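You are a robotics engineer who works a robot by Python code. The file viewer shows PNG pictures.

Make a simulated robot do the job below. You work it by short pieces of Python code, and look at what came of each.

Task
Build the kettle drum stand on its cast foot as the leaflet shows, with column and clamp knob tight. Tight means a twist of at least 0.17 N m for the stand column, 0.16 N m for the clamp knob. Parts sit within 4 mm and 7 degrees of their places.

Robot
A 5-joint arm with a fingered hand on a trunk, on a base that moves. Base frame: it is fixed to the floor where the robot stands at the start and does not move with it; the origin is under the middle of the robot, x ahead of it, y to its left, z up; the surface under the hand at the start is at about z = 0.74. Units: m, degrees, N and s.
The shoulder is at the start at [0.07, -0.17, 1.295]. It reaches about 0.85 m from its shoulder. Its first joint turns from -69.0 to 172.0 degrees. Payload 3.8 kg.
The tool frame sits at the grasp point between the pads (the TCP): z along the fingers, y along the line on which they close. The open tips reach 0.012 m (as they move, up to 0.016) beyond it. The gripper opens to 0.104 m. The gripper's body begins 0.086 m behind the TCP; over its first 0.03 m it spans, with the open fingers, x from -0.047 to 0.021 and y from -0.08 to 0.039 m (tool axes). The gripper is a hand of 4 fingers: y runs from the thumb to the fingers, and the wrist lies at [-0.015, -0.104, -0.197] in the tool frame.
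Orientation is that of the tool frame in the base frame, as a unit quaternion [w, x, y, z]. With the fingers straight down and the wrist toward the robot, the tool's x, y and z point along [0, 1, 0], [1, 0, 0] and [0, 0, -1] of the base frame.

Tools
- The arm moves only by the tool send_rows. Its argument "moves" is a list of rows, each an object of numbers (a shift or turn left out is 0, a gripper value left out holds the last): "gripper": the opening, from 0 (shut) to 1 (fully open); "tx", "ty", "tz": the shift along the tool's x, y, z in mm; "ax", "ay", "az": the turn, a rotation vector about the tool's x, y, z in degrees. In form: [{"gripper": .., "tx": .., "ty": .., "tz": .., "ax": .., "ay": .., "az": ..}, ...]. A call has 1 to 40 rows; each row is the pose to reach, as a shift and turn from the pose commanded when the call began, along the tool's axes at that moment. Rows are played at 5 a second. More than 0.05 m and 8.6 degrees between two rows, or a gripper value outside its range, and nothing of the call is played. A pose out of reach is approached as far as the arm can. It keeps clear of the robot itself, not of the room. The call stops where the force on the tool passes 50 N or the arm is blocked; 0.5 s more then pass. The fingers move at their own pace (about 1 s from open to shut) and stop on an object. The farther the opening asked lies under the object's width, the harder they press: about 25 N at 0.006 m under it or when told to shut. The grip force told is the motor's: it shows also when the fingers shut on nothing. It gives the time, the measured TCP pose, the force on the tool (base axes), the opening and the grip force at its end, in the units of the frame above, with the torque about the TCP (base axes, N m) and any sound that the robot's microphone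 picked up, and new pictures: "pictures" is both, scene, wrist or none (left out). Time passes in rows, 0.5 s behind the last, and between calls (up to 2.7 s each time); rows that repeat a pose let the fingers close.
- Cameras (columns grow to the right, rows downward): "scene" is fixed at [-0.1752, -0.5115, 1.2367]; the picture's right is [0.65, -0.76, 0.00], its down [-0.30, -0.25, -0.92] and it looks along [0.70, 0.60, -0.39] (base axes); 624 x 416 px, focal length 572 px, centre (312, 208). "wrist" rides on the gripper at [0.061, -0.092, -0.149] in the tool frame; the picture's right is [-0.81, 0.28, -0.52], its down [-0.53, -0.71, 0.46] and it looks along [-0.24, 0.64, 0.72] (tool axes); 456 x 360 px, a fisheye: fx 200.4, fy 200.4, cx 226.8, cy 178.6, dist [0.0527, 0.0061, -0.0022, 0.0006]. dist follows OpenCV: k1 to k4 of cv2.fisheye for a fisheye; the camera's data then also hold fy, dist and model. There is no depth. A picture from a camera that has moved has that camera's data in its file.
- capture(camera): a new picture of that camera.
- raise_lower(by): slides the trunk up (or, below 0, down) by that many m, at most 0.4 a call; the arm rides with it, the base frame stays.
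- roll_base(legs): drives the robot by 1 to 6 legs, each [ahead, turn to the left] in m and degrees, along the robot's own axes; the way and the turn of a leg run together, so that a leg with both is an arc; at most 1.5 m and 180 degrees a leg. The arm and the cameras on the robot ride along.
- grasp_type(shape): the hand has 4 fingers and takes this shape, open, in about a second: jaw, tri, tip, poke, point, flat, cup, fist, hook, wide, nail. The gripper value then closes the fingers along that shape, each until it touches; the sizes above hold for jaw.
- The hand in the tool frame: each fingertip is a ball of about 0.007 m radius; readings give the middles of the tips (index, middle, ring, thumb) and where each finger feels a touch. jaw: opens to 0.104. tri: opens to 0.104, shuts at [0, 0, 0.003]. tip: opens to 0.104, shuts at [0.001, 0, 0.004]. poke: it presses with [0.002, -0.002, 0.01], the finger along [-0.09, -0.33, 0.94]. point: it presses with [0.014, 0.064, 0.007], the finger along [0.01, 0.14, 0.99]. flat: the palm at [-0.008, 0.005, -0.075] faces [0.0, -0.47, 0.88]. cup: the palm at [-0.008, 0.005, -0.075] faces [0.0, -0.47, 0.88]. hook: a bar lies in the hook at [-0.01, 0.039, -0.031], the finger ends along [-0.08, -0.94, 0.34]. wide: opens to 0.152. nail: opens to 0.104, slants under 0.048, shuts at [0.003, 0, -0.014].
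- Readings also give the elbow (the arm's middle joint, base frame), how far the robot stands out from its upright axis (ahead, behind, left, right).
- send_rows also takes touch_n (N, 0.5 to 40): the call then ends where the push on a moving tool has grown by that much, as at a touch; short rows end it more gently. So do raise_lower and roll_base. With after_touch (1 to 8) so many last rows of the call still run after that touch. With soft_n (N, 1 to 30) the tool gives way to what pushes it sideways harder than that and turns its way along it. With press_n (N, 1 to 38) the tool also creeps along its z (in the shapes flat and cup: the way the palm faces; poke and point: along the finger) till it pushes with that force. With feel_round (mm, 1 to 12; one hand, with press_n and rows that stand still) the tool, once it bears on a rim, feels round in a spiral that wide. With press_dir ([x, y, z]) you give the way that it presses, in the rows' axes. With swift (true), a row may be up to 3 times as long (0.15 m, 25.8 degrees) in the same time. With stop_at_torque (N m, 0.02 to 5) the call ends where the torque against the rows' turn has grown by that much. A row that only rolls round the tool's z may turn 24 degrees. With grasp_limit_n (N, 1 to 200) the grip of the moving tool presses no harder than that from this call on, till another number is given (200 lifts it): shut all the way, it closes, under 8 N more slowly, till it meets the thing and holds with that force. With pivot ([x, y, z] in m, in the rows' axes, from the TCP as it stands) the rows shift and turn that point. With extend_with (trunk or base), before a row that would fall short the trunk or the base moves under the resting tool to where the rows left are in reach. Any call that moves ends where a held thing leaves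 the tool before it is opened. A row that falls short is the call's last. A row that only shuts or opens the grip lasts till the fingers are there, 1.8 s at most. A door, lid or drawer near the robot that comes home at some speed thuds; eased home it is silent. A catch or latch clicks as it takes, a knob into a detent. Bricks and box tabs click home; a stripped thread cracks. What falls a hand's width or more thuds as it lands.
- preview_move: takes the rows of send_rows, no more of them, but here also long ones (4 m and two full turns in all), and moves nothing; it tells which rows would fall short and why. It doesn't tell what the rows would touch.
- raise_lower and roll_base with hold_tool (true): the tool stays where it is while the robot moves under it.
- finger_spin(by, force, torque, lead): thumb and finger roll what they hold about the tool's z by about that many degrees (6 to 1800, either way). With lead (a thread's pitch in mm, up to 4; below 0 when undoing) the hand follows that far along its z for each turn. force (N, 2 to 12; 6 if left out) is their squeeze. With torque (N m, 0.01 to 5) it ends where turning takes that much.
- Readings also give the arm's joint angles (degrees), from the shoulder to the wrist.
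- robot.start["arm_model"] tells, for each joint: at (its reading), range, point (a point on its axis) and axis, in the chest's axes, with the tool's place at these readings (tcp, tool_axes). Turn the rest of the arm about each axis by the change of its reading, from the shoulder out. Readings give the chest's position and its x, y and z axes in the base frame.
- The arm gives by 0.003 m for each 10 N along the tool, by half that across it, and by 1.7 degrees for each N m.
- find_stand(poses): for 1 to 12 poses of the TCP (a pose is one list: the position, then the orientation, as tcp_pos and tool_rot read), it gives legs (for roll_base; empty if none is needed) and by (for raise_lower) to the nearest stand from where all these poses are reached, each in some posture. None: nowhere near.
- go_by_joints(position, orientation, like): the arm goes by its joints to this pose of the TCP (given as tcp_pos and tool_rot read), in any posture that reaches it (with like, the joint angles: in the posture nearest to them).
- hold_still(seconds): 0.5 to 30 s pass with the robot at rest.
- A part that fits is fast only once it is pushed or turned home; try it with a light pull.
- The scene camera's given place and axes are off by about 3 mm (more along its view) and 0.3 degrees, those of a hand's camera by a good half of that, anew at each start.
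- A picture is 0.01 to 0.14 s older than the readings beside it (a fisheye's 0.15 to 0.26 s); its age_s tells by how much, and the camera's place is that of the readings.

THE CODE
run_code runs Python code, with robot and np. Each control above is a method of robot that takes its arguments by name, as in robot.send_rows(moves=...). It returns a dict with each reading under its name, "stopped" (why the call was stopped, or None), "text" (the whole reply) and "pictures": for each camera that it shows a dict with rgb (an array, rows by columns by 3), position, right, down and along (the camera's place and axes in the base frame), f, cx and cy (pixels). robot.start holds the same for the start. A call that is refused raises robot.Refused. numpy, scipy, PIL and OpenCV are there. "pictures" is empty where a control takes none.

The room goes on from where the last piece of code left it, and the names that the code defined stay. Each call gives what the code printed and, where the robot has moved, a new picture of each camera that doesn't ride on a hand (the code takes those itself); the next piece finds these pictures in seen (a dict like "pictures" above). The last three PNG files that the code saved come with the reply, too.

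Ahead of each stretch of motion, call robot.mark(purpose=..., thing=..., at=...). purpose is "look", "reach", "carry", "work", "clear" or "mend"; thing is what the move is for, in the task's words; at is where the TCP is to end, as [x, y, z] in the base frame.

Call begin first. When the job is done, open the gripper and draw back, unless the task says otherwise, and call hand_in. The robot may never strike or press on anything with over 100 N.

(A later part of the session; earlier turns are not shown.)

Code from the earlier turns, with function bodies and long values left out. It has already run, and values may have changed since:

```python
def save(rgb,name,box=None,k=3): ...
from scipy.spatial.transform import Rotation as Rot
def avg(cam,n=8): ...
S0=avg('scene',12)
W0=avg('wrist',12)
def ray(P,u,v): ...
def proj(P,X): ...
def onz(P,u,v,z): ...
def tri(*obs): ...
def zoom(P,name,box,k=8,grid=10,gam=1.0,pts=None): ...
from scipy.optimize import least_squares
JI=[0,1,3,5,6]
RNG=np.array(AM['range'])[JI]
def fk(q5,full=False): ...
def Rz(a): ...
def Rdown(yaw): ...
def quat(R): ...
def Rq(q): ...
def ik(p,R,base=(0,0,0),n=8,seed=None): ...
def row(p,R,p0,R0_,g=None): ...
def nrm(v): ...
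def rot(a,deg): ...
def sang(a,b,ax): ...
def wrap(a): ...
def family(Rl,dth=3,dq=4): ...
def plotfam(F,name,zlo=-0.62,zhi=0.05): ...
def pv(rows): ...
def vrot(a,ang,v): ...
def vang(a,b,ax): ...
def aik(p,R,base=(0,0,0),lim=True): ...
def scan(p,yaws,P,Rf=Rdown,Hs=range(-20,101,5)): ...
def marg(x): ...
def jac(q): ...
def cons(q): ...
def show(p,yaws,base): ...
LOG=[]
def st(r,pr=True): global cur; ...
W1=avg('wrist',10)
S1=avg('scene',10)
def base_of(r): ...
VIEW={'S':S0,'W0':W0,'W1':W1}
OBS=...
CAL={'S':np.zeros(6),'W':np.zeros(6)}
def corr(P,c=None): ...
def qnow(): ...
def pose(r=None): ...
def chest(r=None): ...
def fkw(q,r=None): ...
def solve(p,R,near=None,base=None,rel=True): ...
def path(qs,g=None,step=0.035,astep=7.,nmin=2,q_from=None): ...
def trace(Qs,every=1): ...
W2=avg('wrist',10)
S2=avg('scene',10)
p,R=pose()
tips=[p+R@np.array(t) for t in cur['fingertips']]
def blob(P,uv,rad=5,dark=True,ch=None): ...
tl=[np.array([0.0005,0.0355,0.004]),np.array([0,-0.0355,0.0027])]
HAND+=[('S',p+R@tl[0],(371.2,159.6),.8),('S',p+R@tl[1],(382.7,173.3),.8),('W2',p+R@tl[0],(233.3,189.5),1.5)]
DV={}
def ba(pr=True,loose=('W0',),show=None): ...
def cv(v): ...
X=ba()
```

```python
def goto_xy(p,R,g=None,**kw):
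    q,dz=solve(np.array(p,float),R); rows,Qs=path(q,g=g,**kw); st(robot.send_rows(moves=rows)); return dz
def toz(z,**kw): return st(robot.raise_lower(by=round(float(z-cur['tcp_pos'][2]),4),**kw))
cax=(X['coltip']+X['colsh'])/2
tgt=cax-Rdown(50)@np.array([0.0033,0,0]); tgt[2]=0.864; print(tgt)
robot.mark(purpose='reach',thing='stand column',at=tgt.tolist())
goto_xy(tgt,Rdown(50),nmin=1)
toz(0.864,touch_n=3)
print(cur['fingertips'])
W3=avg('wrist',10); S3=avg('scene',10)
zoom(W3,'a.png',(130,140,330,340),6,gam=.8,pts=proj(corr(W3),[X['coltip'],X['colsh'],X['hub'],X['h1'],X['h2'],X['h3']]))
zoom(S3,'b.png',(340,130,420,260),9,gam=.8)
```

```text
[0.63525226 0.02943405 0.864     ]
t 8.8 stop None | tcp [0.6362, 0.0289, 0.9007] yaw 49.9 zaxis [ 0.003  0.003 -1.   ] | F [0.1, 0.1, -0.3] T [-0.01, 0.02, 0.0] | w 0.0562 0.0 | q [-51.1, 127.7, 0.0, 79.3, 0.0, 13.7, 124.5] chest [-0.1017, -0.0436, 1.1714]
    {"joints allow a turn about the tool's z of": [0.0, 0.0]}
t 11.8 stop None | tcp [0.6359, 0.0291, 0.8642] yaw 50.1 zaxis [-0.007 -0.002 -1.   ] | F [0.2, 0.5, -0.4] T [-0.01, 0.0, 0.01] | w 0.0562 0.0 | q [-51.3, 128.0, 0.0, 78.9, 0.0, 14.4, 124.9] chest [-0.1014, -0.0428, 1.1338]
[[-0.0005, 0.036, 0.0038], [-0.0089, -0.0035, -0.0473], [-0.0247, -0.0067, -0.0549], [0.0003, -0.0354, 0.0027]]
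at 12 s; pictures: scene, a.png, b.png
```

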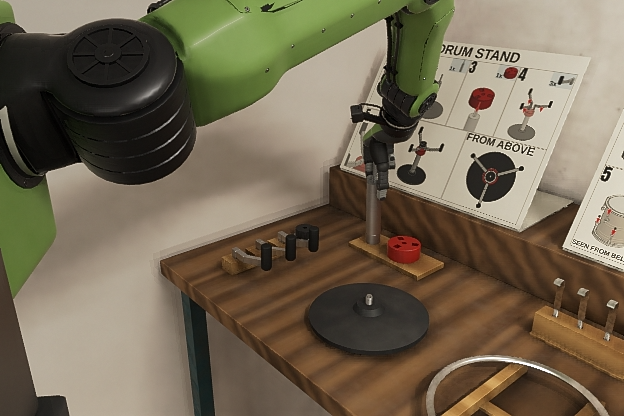

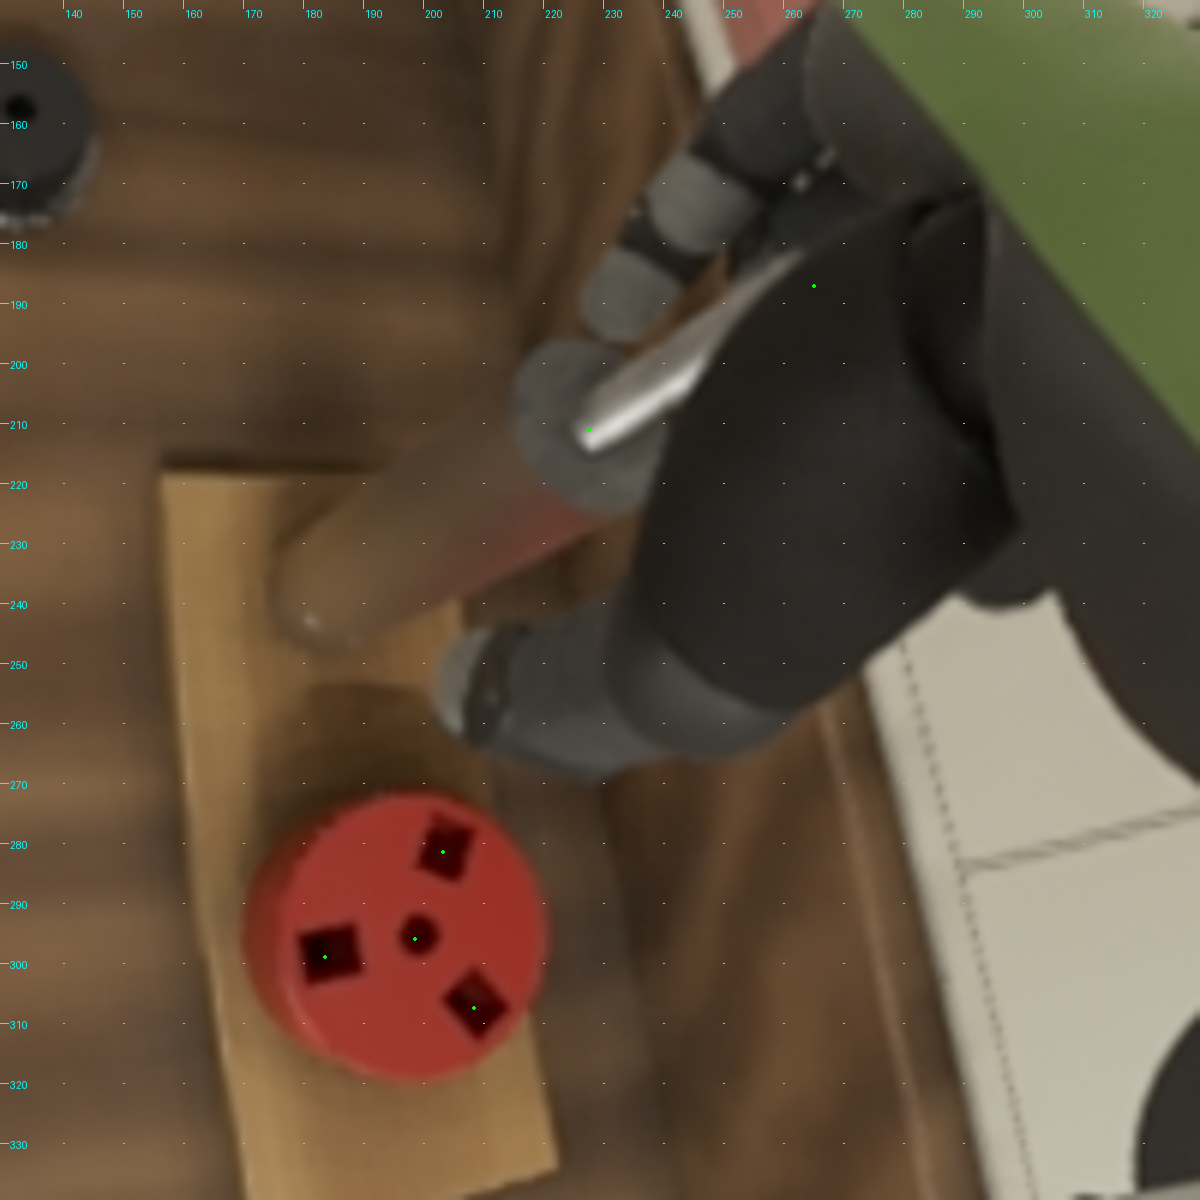

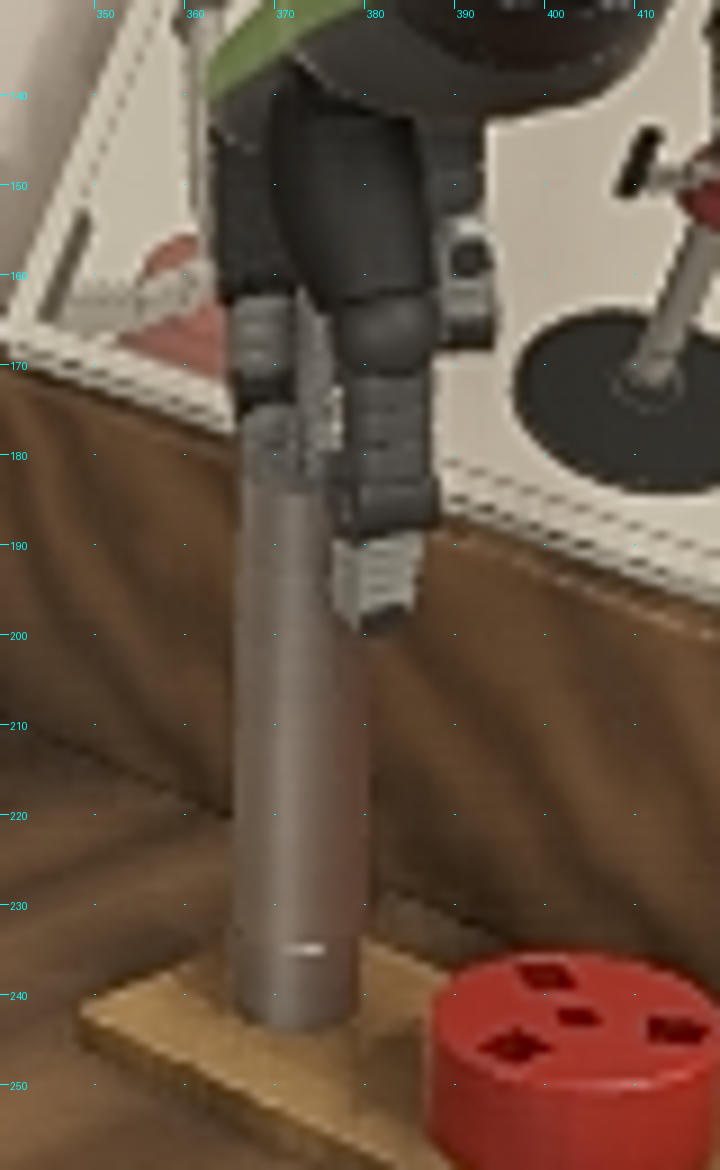

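```python
RAD={'hub':0.0062,'h1':0.0092,'h2':0.0092,'h3':0.0092,'knob':0.006,'Lc':0.004}
def auto(v,P,names):
    VIEW[v]=P; Pc=corr(P)
    for n in names:
        uv=proj(Pc,X[n]); rad=max(3,RAD[n]/np.linalg.norm(X[n]-Pc['position'])*205)
        b_=blob(P,uv,rad,dark=n!='Lc',ch=0); print(n,uv.round(1),b_); OBS[n][v]=b_
auto('W3',W3,['hub','h1','h2','h3','knob'])
OBS['bc2']['W3']=(222.6,333.7);OBS['bc3']['W3']=(156,218.2);OBS['colsh']['W3']=(228.2,210.4)
X=ba(show=['coltip','colsh','hub','stud'])
p,R=pose();print('col in tool',R.T@(X['coltip']-p),R.T@(X['colsh']-p))
```

```text
hub [198.7 295.9] (199.37, 295.4)
h1 [203.4 281.5] (203.84, 281.16)
h2 [208.4 307.6] (208.74, 307.02)
h3 [183.6 299. ] (184.42, 298.43)
knob [132.4 157.2] (132.8, 157.69)
[ 2.88  0.7   1.53  0.05 -0.36  0.1 ] [-1.08  1.3  -2.08 -0.15 -0.04  0.04] sd [2.4  2.38 2.12 0.14 0.13 0.14 0.9  0.96 1.51 0.13 0.13 0.13]
{'W0': [-0.44, 0.2, -0.25, 0.1, -0.05, -0.05], 'W1': [-0.1, -0.08, -0.03, -0.01, -0.05, -0.01], 'W2': [0.25, -0.0, 0.41, -0.04, 0.04, -0.04], 'W3': [-0.07, 0.09, -0.34, -0.01, 0.01, 0.07]}
stud [ 428.8 -103.9  787.1] [1.3 1.1 1.5] {'S': [0.0, 0.0], 'W0': [-0.0, -0.0]}
coltip [633.6  32.  923.6] [1.4 1.1 1.4] {'S': [0.5, 0.1], 'W0': [-0.2, -0.1], 'W1': [0.1, -0.1], 'W2': [-0.1, 0.0]}
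colsh [633.   32.  873.5] [1.4 1.1 1.4] {'S': [0.0, -0.3], 'W0': [-0.1, 0.3], 'W1': [0.0, -0.2], 'W2': [0.2, -0.1], 'W3': [-0.1, 0.2]}
hub [621.6 -42.9 780.4] [1.5 1.  1.5] {'S': [0.1, -0.0], 'W0': [-0.0, 0.0], 'W1': [0.0, -0.1], 'W2': [0.1, -0.0], 'W3': [-0.1, 0.0]}
[('S', [0.3, 1.1]), ('S', [-0.4, -0.5]), ('W2', [0.1, -0.5])]
col in tool [ 0.00391604  0.00038048 -0.05934605] [ 0.00411102  0.0003646  -0.00927653]
at 12 s; pictures: none, as the robot has not moved
```

```python
robot.mark(purpose='reach',thing='stand column',at=cur['tcp_pos'])
st(robot.send_rows(moves=[{'gripper':0.0}])); print(cur['fingertips'], cur['text'][-300:])
W4=avg('wrist',10); S4=avg('scene',10); G_col=cur
zoom(W4,'a.png',(150,160,290,280),8,gam=.8,pts=proj(corr(W4),[X['coltip'],X['colsh']]))
def upath(q1,q0_=None,n=14,wt=6.,zmin=None):
    qa=qnow() if q0_ is None else q0_
    Q0=np.linspace(qa,q1,n+2)
    def f(x):
        Q=np.vstack([qa,x.reshape(-1,5),q1]); Ps=[fk(q) for q in Q]; P=np.array([p for p,R in Ps])
        return np.r_[np.diff(Q,axis=0).ravel(),np.diff(P,axis=0).ravel()*250,np.diff(Q,2,axis=0).ravel()*2,np.array([R[:2,2] for p,R in Ps[1:-1]]).ravel()*57.3*wt]
    s=least_squares(f,Q0[1:-1].ravel(),bounds=(np.tile(RNG[:,0]+.5,n),np.tile(RNG[:,1]-.5,n)))
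    return list(s.x.reshape(-1,5))+[np.array(q1)]
def armpx(q,dz=0,base=None):
    c,Rc=chest()
    if base is not None: c=np.array([base[0],base[1],c[2]]);Rc=Rz(base[2])
    p,R,pts=fk(q,True); Pw=np.array([c+[0,0,dz]+Rc@x for x in (pts[1],pts[2],pts[3],p)])
    return Pw
FOOT=X['stud'].copy()
for yaw in[-35,-25,-10,50,95]:
    q,dz=solve(np.r_[FOOT[:2],0.905],Rdown(yaw),near=np.array([-25,40,110,-80,90]))
    Pw=armpx(q,dz); print(yaw,q.round(0),'chest %.3f'%(cur['chest position'][2]+dz),cons(q).round(2),'elbow',Pw[1].round(2),proj(S0,Pw).round(0).tolist())
q,dz=solve(np.r_[FOOT[:2],0.905],Rdown(-25),near=np.array([-25,40,110,-80,90]))
trace(np.array(upath(q)))
```

```text
t 13.9 stop None | tcp [0.6359, 0.0288, 0.8634] yaw 50.1 zaxis [-0.005 -0.002 -1.   ] | F [0.3, 0.0, 0.0] T [0.02, -0.02, 0.02] | w 0.02 24.8 | q [-51.3, 127.9, 0.0, 78.9, 0.0, 14.4, 124.8] chest [-0.1012, -0.0429, 1.1337]
    {'mean force': [0.07, -0.05, -0.06], 'touch': [[0.0006, 0.0142, 0.0037], None, None, [0.0015, -0.0131, 0.0032]], "joints allow a turn about the tool's z of": [0.0, 0.0]}
[[-0.0001, 0.0179, 0.0042], [-0.0081, -0.004, -0.0519], [-0.0249, -0.0073, -0.0597], [-0.0003, -0.0177, 0.0029]] about the tool's z of: [0.0, 0.0]
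trunk travel left (down, up): [-0.587, 0.353]
robot x, y, heading: [-0.1046, -0.0428, 45.8]
stands out: [0.608, 0.272, 0.309, 0.557]
chest position: [-0.1012, -0.0429, 1.1337]
chest axes: [[0.6942, 0.7198, -0.0002], [-0.7198, 0.6942, 0.0003], [0.0004, -0.0001, 1.0]]
-35 [-18.  39. 116. -96.  94.] chest 1.373 [-0.27 -0.79  0.55  7.57  0.21  0.73] elbow [ 0.19 -0.3   1.11] [[76.0, -274.0], [407.0, 142.0], [298.0, 87.0], [369.0, 223.0]]
-25 [-22.  41. 115. -86.  89.] chest 1.387 [-0.15 -0.78  0.6   7.97  1.39  0.95] elbow [ 0.18 -0.31  1.14] [[72.0, -304.0], [423.0, 116.0], [305.0, 89.0], [369.0, 223.0]]
-10 [-27.  42. 111. -70.  80.] chest 1.415 [ 0.11 -0.77  0.63  8.89  3.78  1.43] elbow [ 0.17 -0.33  1.17] [[64.0, -363.0], [442.0, 67.0], [320.0, 93.0], [369.0, 223.0]]
50 [-53.  82. 108. -16.  79.] chest 1.373 [-0.6  -0.21  0.77  0.36 -1.49  0.05] elbow [ 0.3  -0.36  1.32] [[76.0, -274.0], [590.0, -170.0], [414.0, 97.0], [369.0, 223.0]]
95 [-60.  98.  95.  22.  56.] chest 1.351 [-0.54  0.01  0.84 -1.55 -0.5  -0.65] elbow [ 0.35 -0.31  1.35] [[81.0, -231.0], [546.0, -191.0], [459.0, 88.0], [369.0, 223.0]]
    [-52. 124.  84.   9. 121.] [0.619 0.012 0.833] tilt 0.1 yaw 49
    [-52. 120.  88.   3. 118.] [ 0.598 -0.006  0.804] tilt 0.0 yaw 48
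    [-53. 115.  93.  -2. 114.] [ 0.576 -0.025  0.777] tilt 0.0 yaw 47
    [-53. 110.  97.  -8. 111.] [ 0.552 -0.043  0.752] tilt 0.0 yaw 45
    [-54. 104. 101. -14. 108.] [ 0.528 -0.062  0.73 ] tilt 0.0 yaw 42
    [-54.  98. 105. -20. 105.] [ 0.504 -0.08   0.71 ] tilt 0.0 yaw 38
    [-54.  92. 108. -26. 102.] [ 0.479 -0.098  0.693] tilt 0.0 yaw 33
    [-53.  85. 112. -33. 100.] [ 0.456 -0.114  0.678] tilt 0.1 yaw 27
    [-52.  77. 114. -39.  97.] [ 0.435 -0.127  0.665] tilt 0.1 yaw 21
    [-50.  69. 116. -46.  95.] [ 0.418 -0.137  0.654] tilt 0.2 yaw 13
    [-47.  62. 117. -54.  93.] [ 0.406 -0.142  0.645] tilt 0.2 yaw 6
    [-42.  55. 118. -62.  92.] [ 0.401 -0.14   0.639] tilt 0.3 yaw -3
    [-36.  49. 117. -70.  90.] [ 0.404 -0.132  0.637] tilt 0.3 yaw -11
    [-29.  44. 116. -78.  90.] [ 0.414 -0.119  0.641] tilt 0.2 yaw -18
    [-22.  41. 115. -86.  89.] [ 0.429 -0.103  0.651] tilt 0.0 yaw -25
    [-22.  41. 115. -86.  89.] [ 0.429 -0.103  0.651] tilt 0.0 yaw -25
at 14 s; pictures: scene, a.png
```

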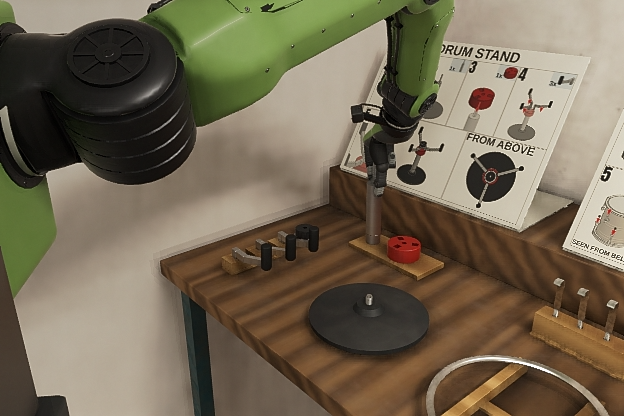

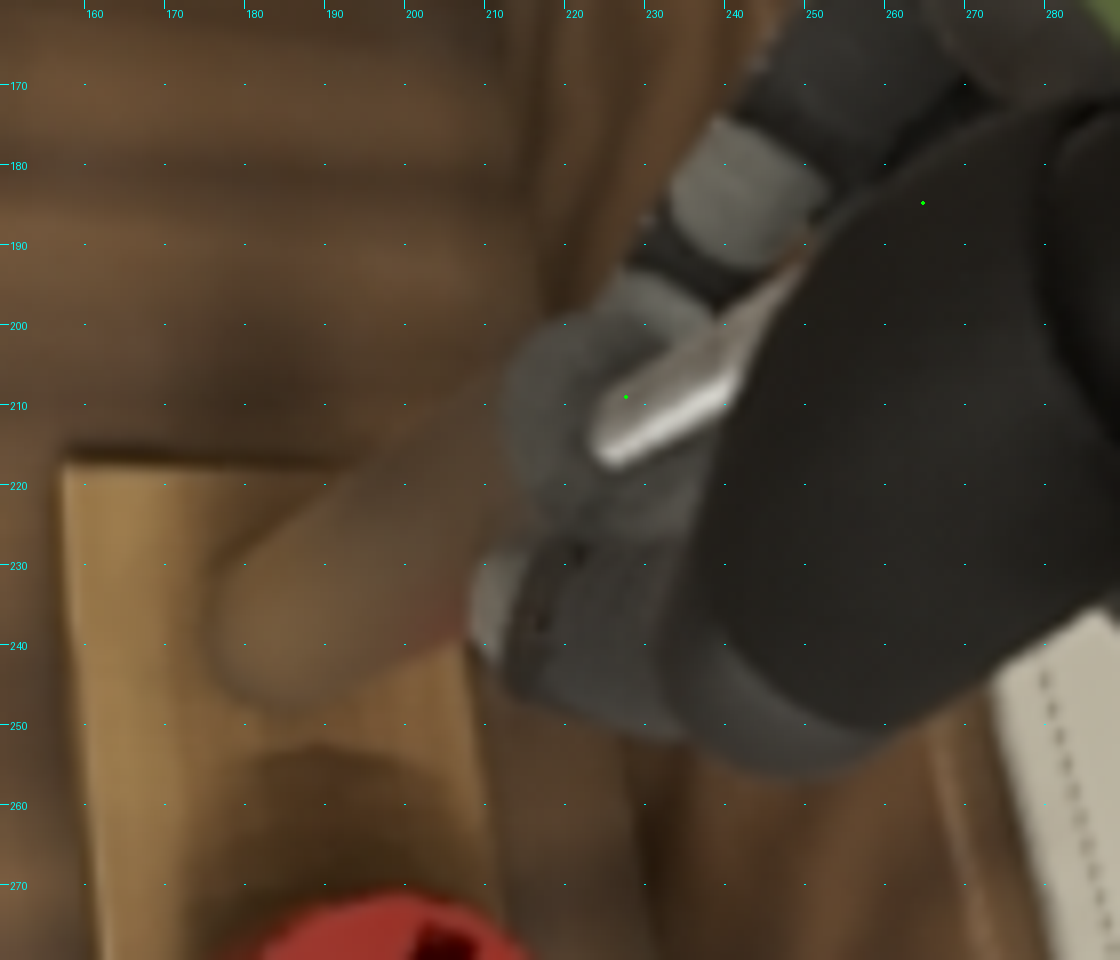

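```python
hover=np.r_[FOOT[:2],0.921]-Rdown(-15)@np.array([0.0035,0.001,0])
q,dz=solve(hover,Rdown(-15),near=np.array([-25,40,110,-80,90])); print(q,dz)
robot.mark(purpose='carry',thing='stand column',at=hover.tolist())
st(robot.raise_lower(by=round(dz,4))); print(cur['fingertips'])
W5=avg('wrist',6)
q,dz=solve(hover,Rdown(-15),near=np.array([-25,40,110,-80,90])); print(q,dz)
rows,Qs=path(upath(q),step=0.028,astep=6); trace(Qs); print(pv(rows))
zoom(W5,'a.png',(150,160,290,280),8,gam=.8)
```

```text
[-26.07512003  41.79602436 113.05428528 -75.25650763  83.99204406] 0.2879058650551677
t 17.8 stop None | tcp [0.6369, 0.0287, 1.1505] yaw 50.1 zaxis [-0.007 -0.002 -1.   ] | F [0.2, 0.6, -1.2] T [0.0, 0.01, 0.02] | w 0.0193 25.5 | q [-51.4, 127.9, 0.0, 79.0, 0.0, 14.2, 124.7] chest [-0.1004, -0.0437, 1.4231]
    {'touch': [[0.0008, 0.0132, 0.0039], None, None, [0.0017, -0.0148, 0.0029]]}
[[-0.0001, 0.0179, 0.0042], [-0.0082, -0.0024, -0.0578], [-0.0253, -0.005, -0.0651], [-0.0003, -0.0177, 0.0029]]
[-26.31502581  41.95137731 113.42896921 -75.44791404  84.2104609 ] -0.0014639597973448108
    [-51. 127.  80.  13. 124.] [0.633 0.024 1.144] tilt 0.3 yaw 50
    [-52. 125.  82.  10. 122.] [0.624 0.015 1.129] tilt 0.1 yaw 50
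    [-52. 122.  86.   7. 119.] [0.611 0.002 1.109] tilt 0.0 yaw 49
    [-52. 119.  89.   3. 117.] [ 0.596 -0.011  1.089] tilt 0.0 yaw 48
    [-53. 115.  92.  -1. 114.] [ 0.581 -0.024  1.07 ] tilt 0.0 yaw 47
    [-53. 112.  95.  -5. 112.] [ 0.564 -0.037  1.051] tilt 0.0 yaw 46
    [-53. 108.  98.  -9. 109.] [ 0.547 -0.051  1.034] tilt 0.0 yaw 44
    [-54. 104. 101. -13. 107.] [ 0.529 -0.065  1.018] tilt 0.0 yaw 42
    [-54.  99. 103. -17. 105.] [ 0.511 -0.079  1.002] tilt 0.0 yaw 39
    [-54.  94. 106. -22. 102.] [ 0.492 -0.093  0.988] tilt 0.0 yaw 36
    [-54.  88. 109. -27. 100.] [ 0.472 -0.108  0.974] tilt 0.0 yaw 32
    [-53.  82. 111. -33.  97.] [ 0.452 -0.121  0.96 ] tilt 0.0 yaw 27
    [-51.  75. 113. -39.  95.] [ 0.434 -0.133  0.948] tilt 0.1 yaw 21
    [-49.  68. 115. -44.  93.] [ 0.42  -0.14   0.938] tilt 0.1 yaw 15
    [-47.  62. 115. -50.  91.] [ 0.411 -0.143  0.93 ] tilt 0.2 yaw 9
    [-43.  56. 116. -55.  89.] [ 0.406 -0.142  0.923] tilt 0.2 yaw 3
    [-39.  51. 115. -61.  87.] [ 0.407 -0.136  0.919] tilt 0.3 yaw -3
    [-33.  46. 115. -68.  86.] [ 0.414 -0.124  0.918] tilt 0.3 yaw -9
    [-29.  43. 114. -73.  85.] [ 0.422 -0.114  0.921] tilt 0.2 yaw -13
    [-26.  42. 113. -75.  84.] [ 0.426 -0.107  0.923] tilt 0.0 yaw -15
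    [-26.  42. 113. -75.  84.] [ 0.426 -0.107  0.923] tilt 0.0 yaw -15
every row is in reach
at 18 s; pictures: scene, a.png
```

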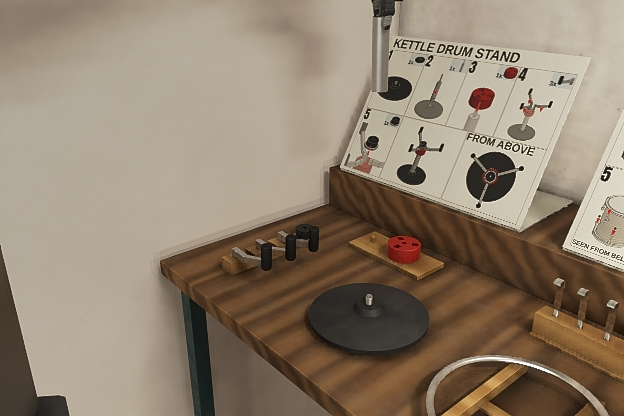

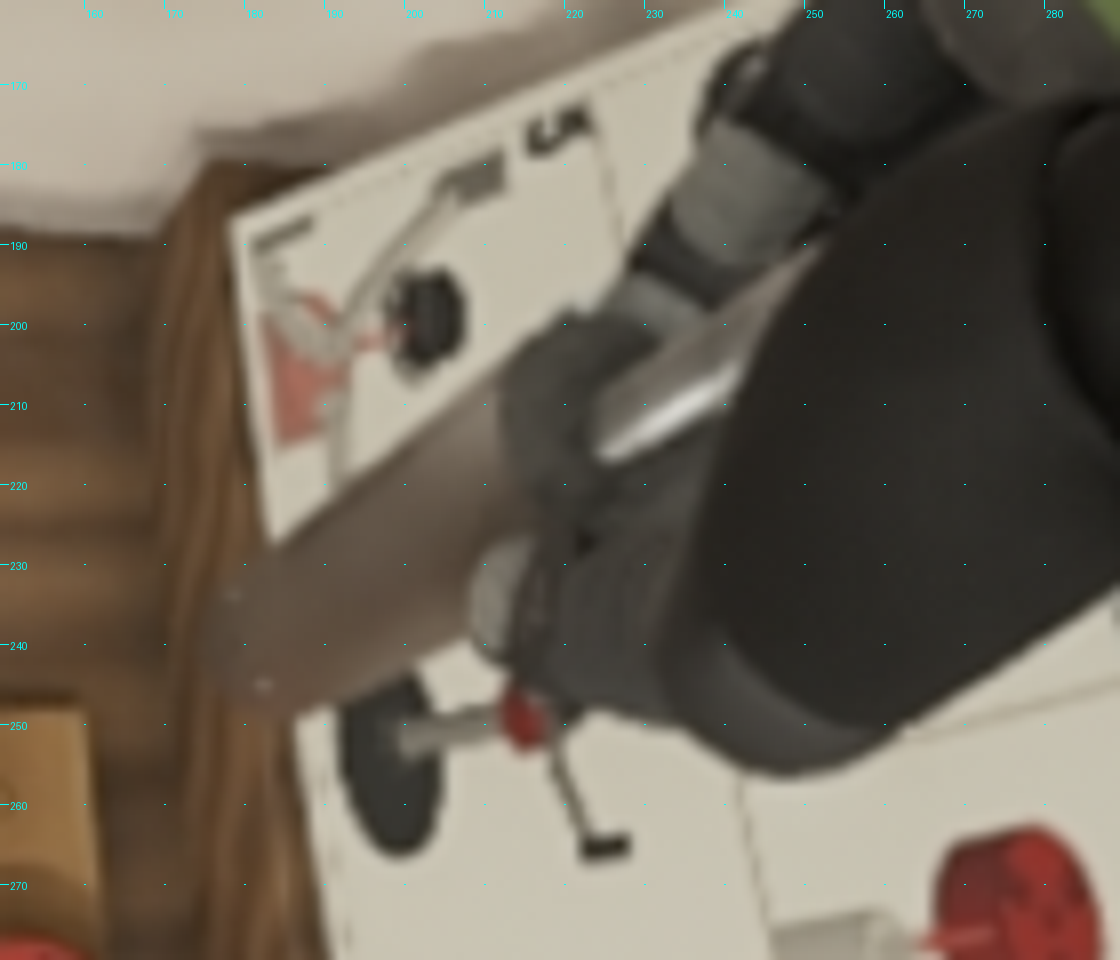

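```python
S5=avg('scene',8); R5=cur
st(robot.send_rows(moves=rows)); print(cur['fingertips'])
W6=avg('wrist',10); S6=avg('scene',10); R6=cur
zoom(W6,'a.png',(150,180,260,280),10,gam=.7,pts=proj(corr(W6),[X['stud']]))
zoom(S6,'b.png',(335,180,405,320),8,gam=.7,pts=proj(corr(S6),[X['stud']]))
zoom(W6,'c.png',(0,0,456,360),3,grid=20,gam=.8,pts=proj(corr(W6),list(X.values())))
```

```text
t 22.1 stop None | tcp [0.4264, -0.105, 0.9213] yaw -15.1 zaxis [-0.002  0.006 -1.   ] | F [0.1, -0.8, -2.4] T [0.02, 0.02, -0.03] | w 0.0192 24.5 | q [-26.3, 41.8, 0.0, 113.4, 0.0, -75.2, 84.4] chest [-0.1007, -0.0433, 1.4231]
    {'touch': [[0.0008, 0.0126, 0.0037], None, None, [0.0012, -0.0141, 0.0026]], "joints allow a turn about the tool's z of": [0.0, 0.0]}
[[-0.0001, 0.0179, 0.0042], [-0.0082, -0.0024, -0.0578], [-0.0253, -0.005, -0.0651], [0.0016, -0.018, 0.0032]]
at 22 s; pictures: scene, a.png, b.png, c.png
```

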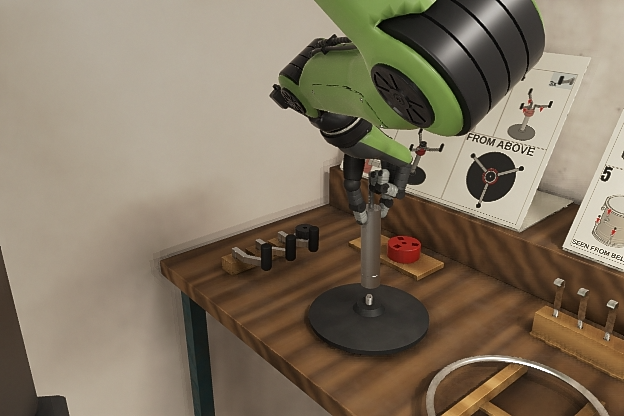

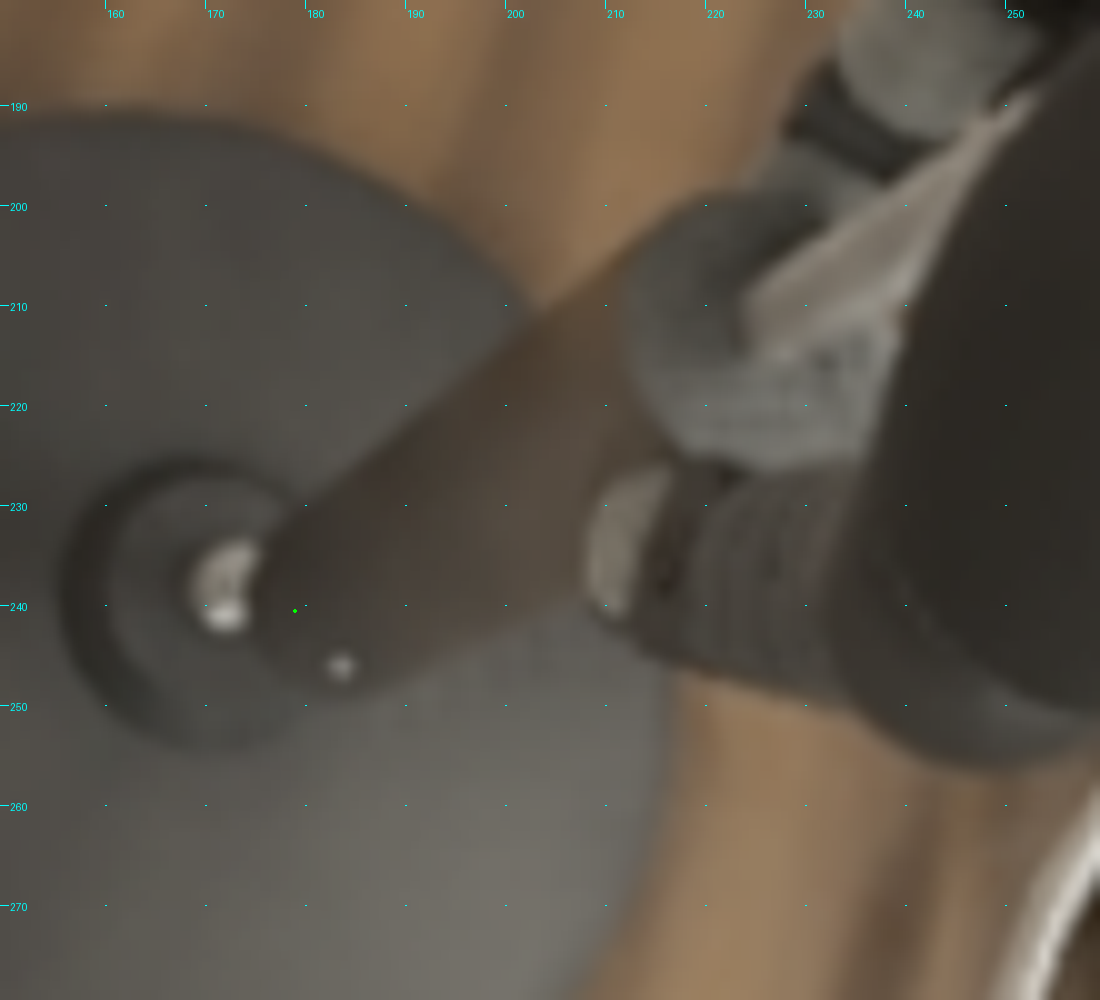

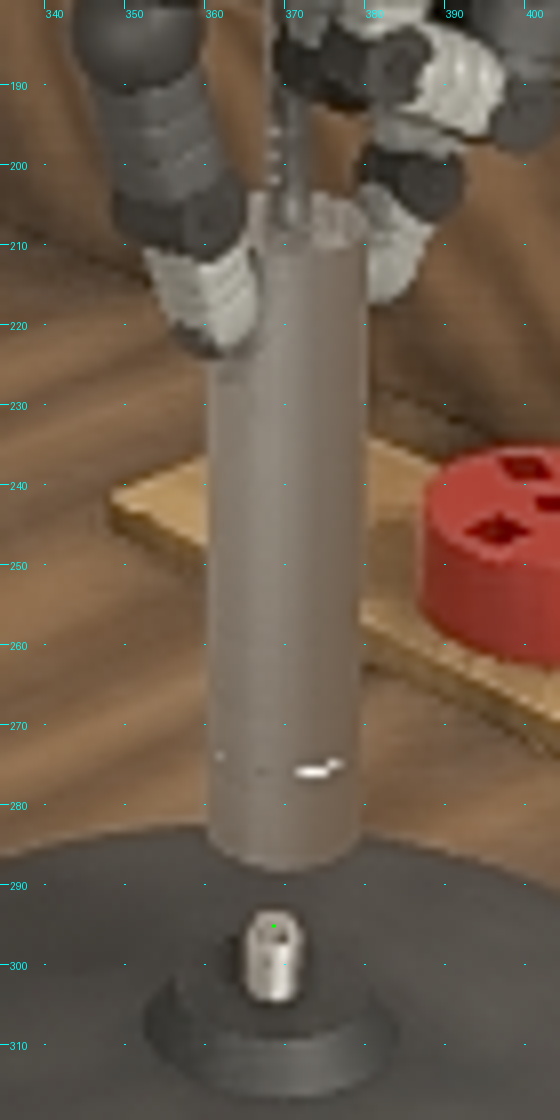

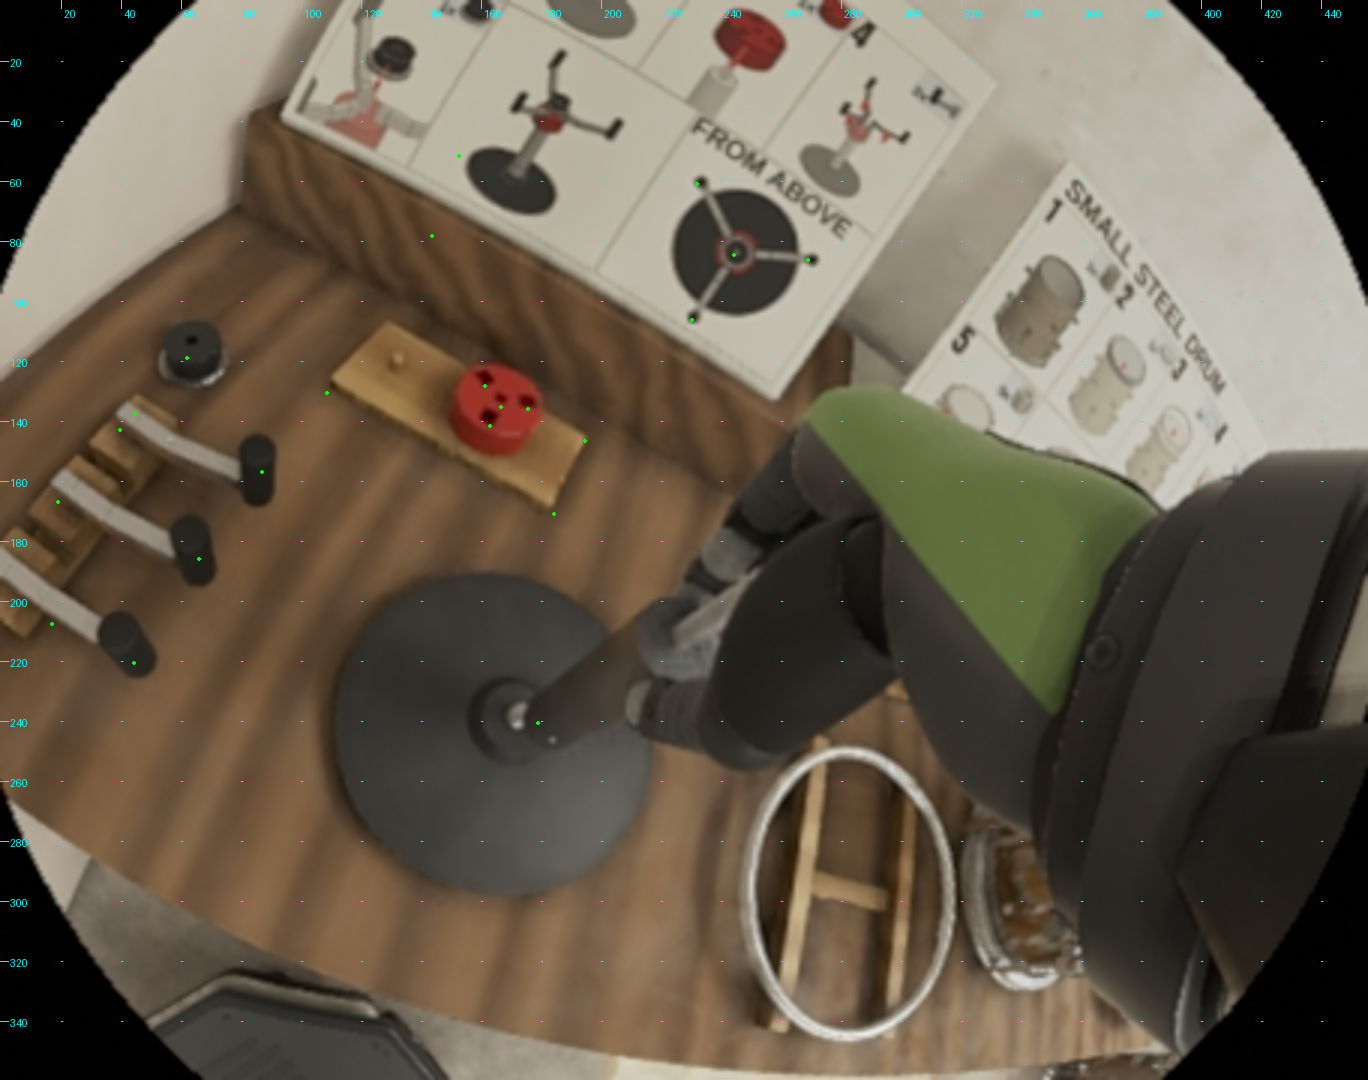

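```python
zoom(W6,'a.png',(0,95,135,235),9,gam=.8)
zoom(W6,'b.png',(100,95,210,180),11,gam=.8)
zoom(W6,'c.png',(215,45,285,120),12,gam=.8)
```

```text
at 22 s; pictures: a.png, b.png, c.png
```

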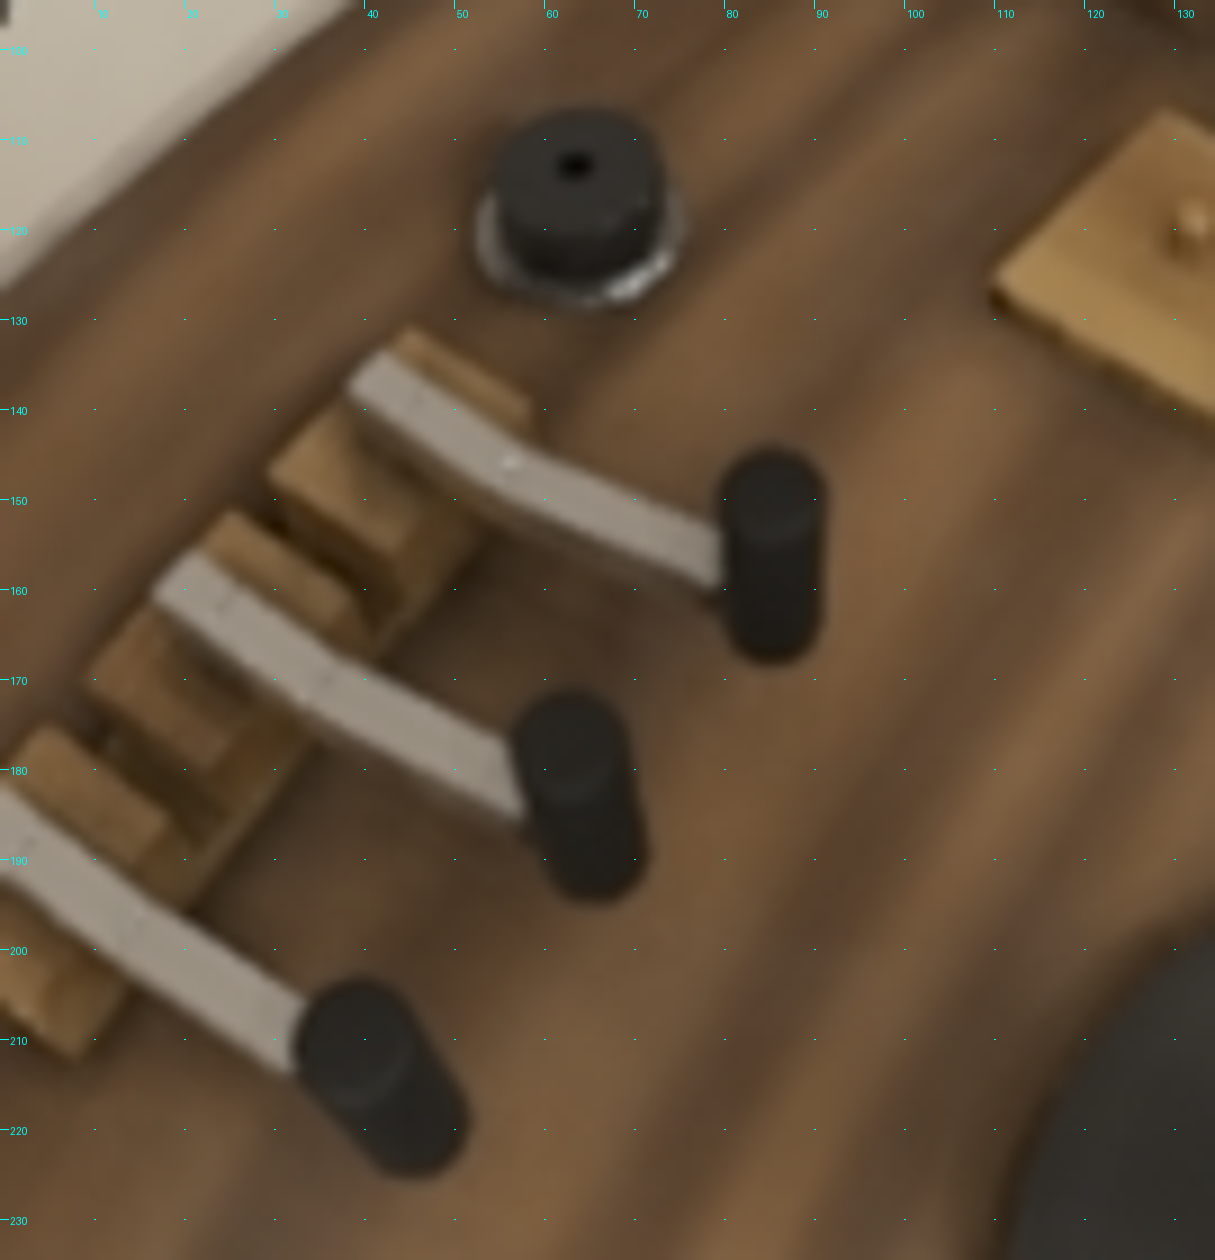

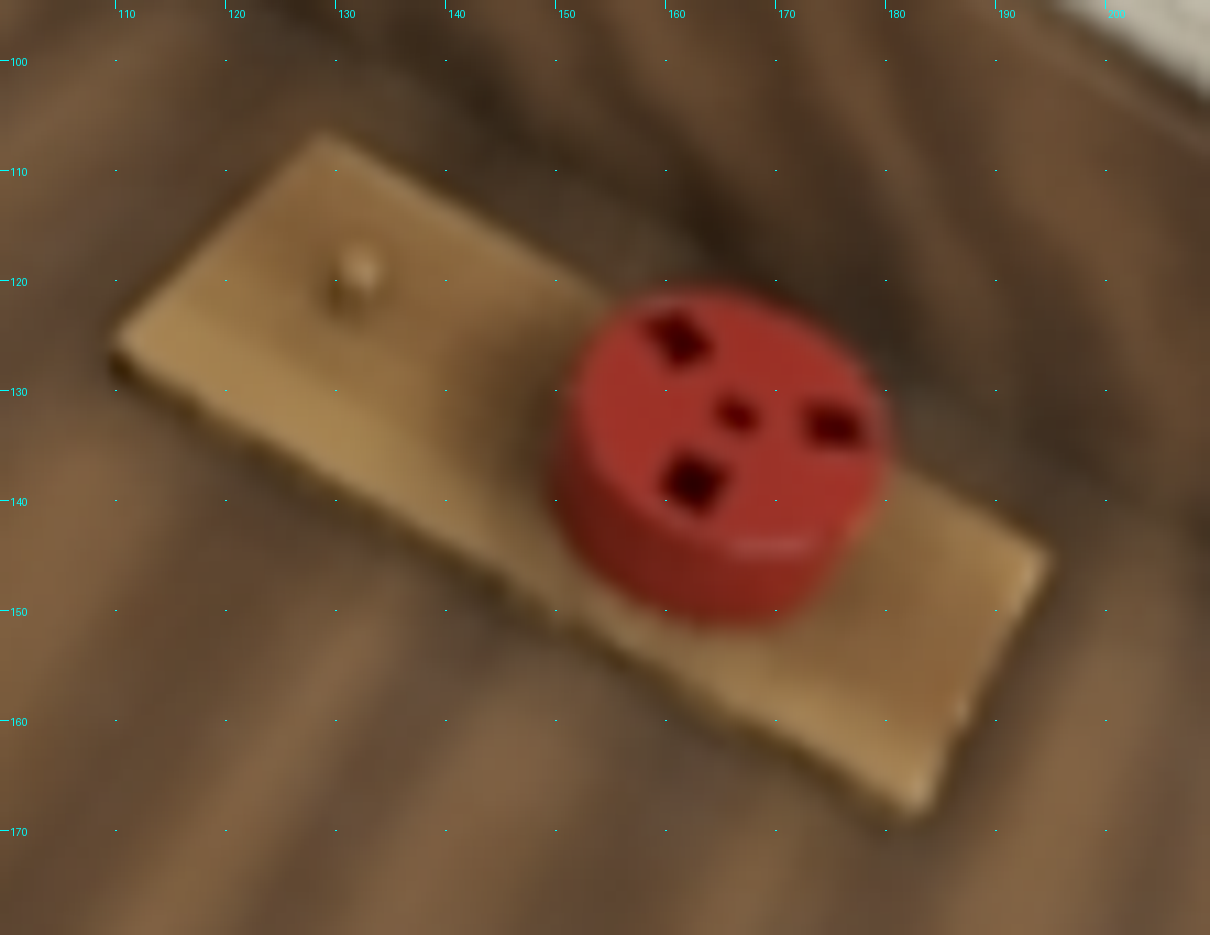

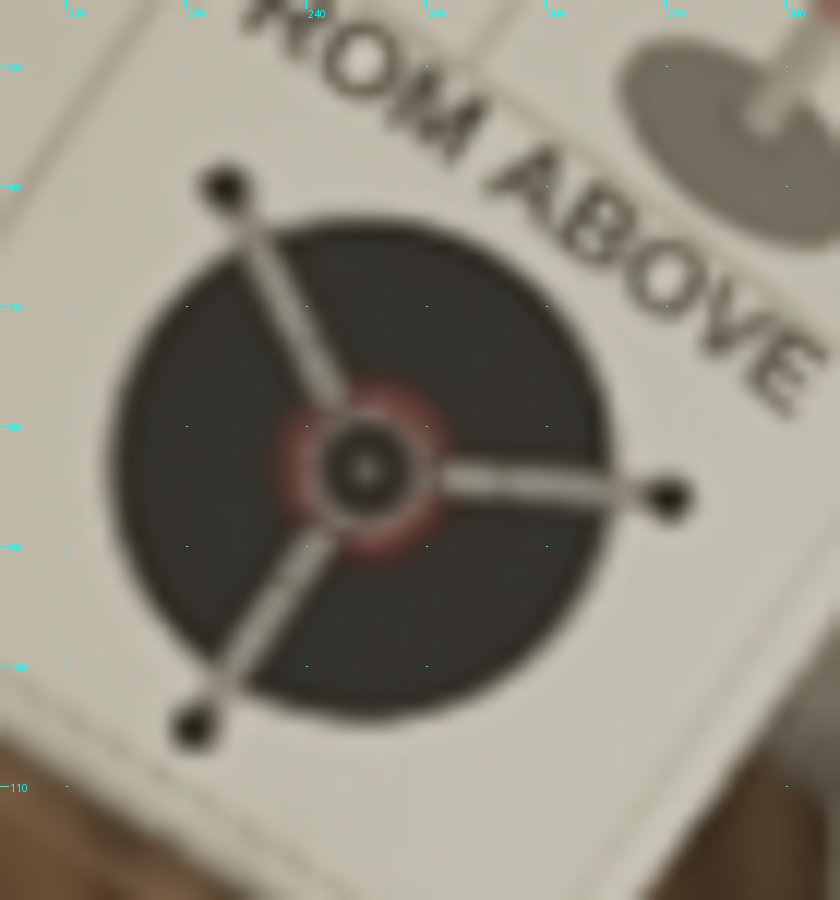

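```python
VIEW['W6']=W6
o6=dict(knob=blob(W6,(63.3,112.8),3.6),hub=blob(W6,(166.4,132.2),3.3,ch=0),h1=(161.1,125.3),h2=(175.3,133.3),h3=blob(W6,(162.6,138.5),4.6,ch=0),bc1=(183.4,169),bc2=(195.6,144.9),bc3=(109.4,126),
 e2=(18.7,158),e3=(40,135.3),r1=(38.7,209.8),r2=(62.7,177.2),r3=(85.3,149.5),blk3=(45,130.4),Lc=blob(W6,(245,83.6),2.7,False),La=(233.2,60),Lb=(230.5,105),Ld=(270.1,85.9))
print(o6)
for n,uv in o6.items(): OBS[n]['W6']=uv
def pnp(P,o,Xs=None,prior=(10,2)):
    Xs=Xs or X; Pts=np.array([Xs[n] for n in o]);uv=np.array(list(o.values()))
    s=least_squares(lambda c:np.r_[((proj(corr(P,CAL['W']+c),Pts)-uv)/.3).ravel(),c[:3]/prior[0],c[3:]/prior[1]],np.zeros(6),loss='soft_l1',f_scale=1.5)
    Pc=corr(P,CAL['W']+s.x); return Pc,s.x,(proj(Pc,Pts)-uv)
def truepose(P,Pc,r):
    """true TCP pose from a fitted camera"""
    P0=corr(P); M0=np.stack([P0['right'],P0['down'],P0['along']],1); M1=np.stack([Pc['right'],Pc['down'],Pc['along']],1)
    D=M1@np.linalg.inv(M0); p,R=pose(r); return Pc['position']+D@(p-P0['position']),D@R,np.degrees(Rot.from_matrix(D).as_rotvec())
Pc,c,res=pnp(W6,o6); print(c.round(2),np.abs(res).mean().round(2),res.round(1).tolist())
pt,Rt,dr=truepose(W6,Pc,R6); print('true tcp',pt,'delta',(pt-pose(R6)[0])*1000,'rot',dr)
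print(proj(Pc,X['stud']))
print('FK vs reading:')
for r in LOG:
    pm,Rm=fkw(np.array(r['joint angles'])[JI],r); p,R=pose(r); print(r['time'],((p-pm)*1000).round(1),np.degrees(Rot.from_matrix(R@np.linalg.inv(Rm)).as_rotvec()).round(2))
```

```text
{'knob': (63.46, 112.95), 'hub': (166.48, 132.31), 'h1': (161.1, 125.3), 'h2': (175.3, 133.3), 'h3': (162.56, 138.44), 'bc1': (183.4, 169), 'bc2': (195.6, 144.9), 'bc3': (109.4, 126), 'e2': (18.7, 158), 'e3': (40, 135.3), 'r1': (38.7, 209.8), 'r2': (62.7, 177.2), 'r3': (85.3, 149.5), 'blk3': (45, 130.4), 'Lc': (245.06, 83.67), 'La': (233.2, 60), 'Lb': (230.5, 105), 'Ld': (270.1, 85.9)}
[ 8.33  9.75  3.47  1.09 -0.88 -1.38] 0.19 [[-0.1, 0.2], [-0.0, -0.0], [0.2, 0.1], [0.3, 0.2], [-0.1, 0.1], [-0.3, -0.4], [-1.1, -0.1], [-0.4, 0.2], [-0.2, -0.2], [-0.0, 0.0], [0.5, 0.1], [-0.0, -0.2], [-0.2, -0.1], [0.2, 0.1], [0.2, -0.1], [0.1, -0.0], [0.3, 0.1], [0.1, -0.1]]
true tcp [ 0.42380657 -0.11397206  0.91867414] delta [-2.59343272 -8.97206347 -2.62585832] rot [ 0.01865484 -0.1027054   1.96435074]
[174.22583273 237.14058965]
FK vs reading:
2.6 [-1.4 -0.4  0.5] [-0.02 -0.03 -0.1 ]
3.5 [-1.6 -0.5  0.6] [ 0.    0.   -0.08]
5.8 [ 0.4 -0.  -0.6] [-0.03 -0.04  0.04]
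7.8 [-1.   0.7 -0.5] [ 0.04  0.08 -0.12]
8.8 [0.4 0.1 0.1] [ 0.11 -0.06 -0.18]
11.8 [ 0.2 -1.2  0.9] [-0.03  0.08  0.01]
13.9 [-0.1 -0.9  0.7] [-0.07 -0.04  0.01]
17.8 [ 0.6  0.1 -0.2] [ 0.07  0.11 -0.02]
22.1 [ 0.6  0.5 -1.1] [-0.02  0.14 -0.03]
at 22 s; pictures: none, as the robot has not moved
```

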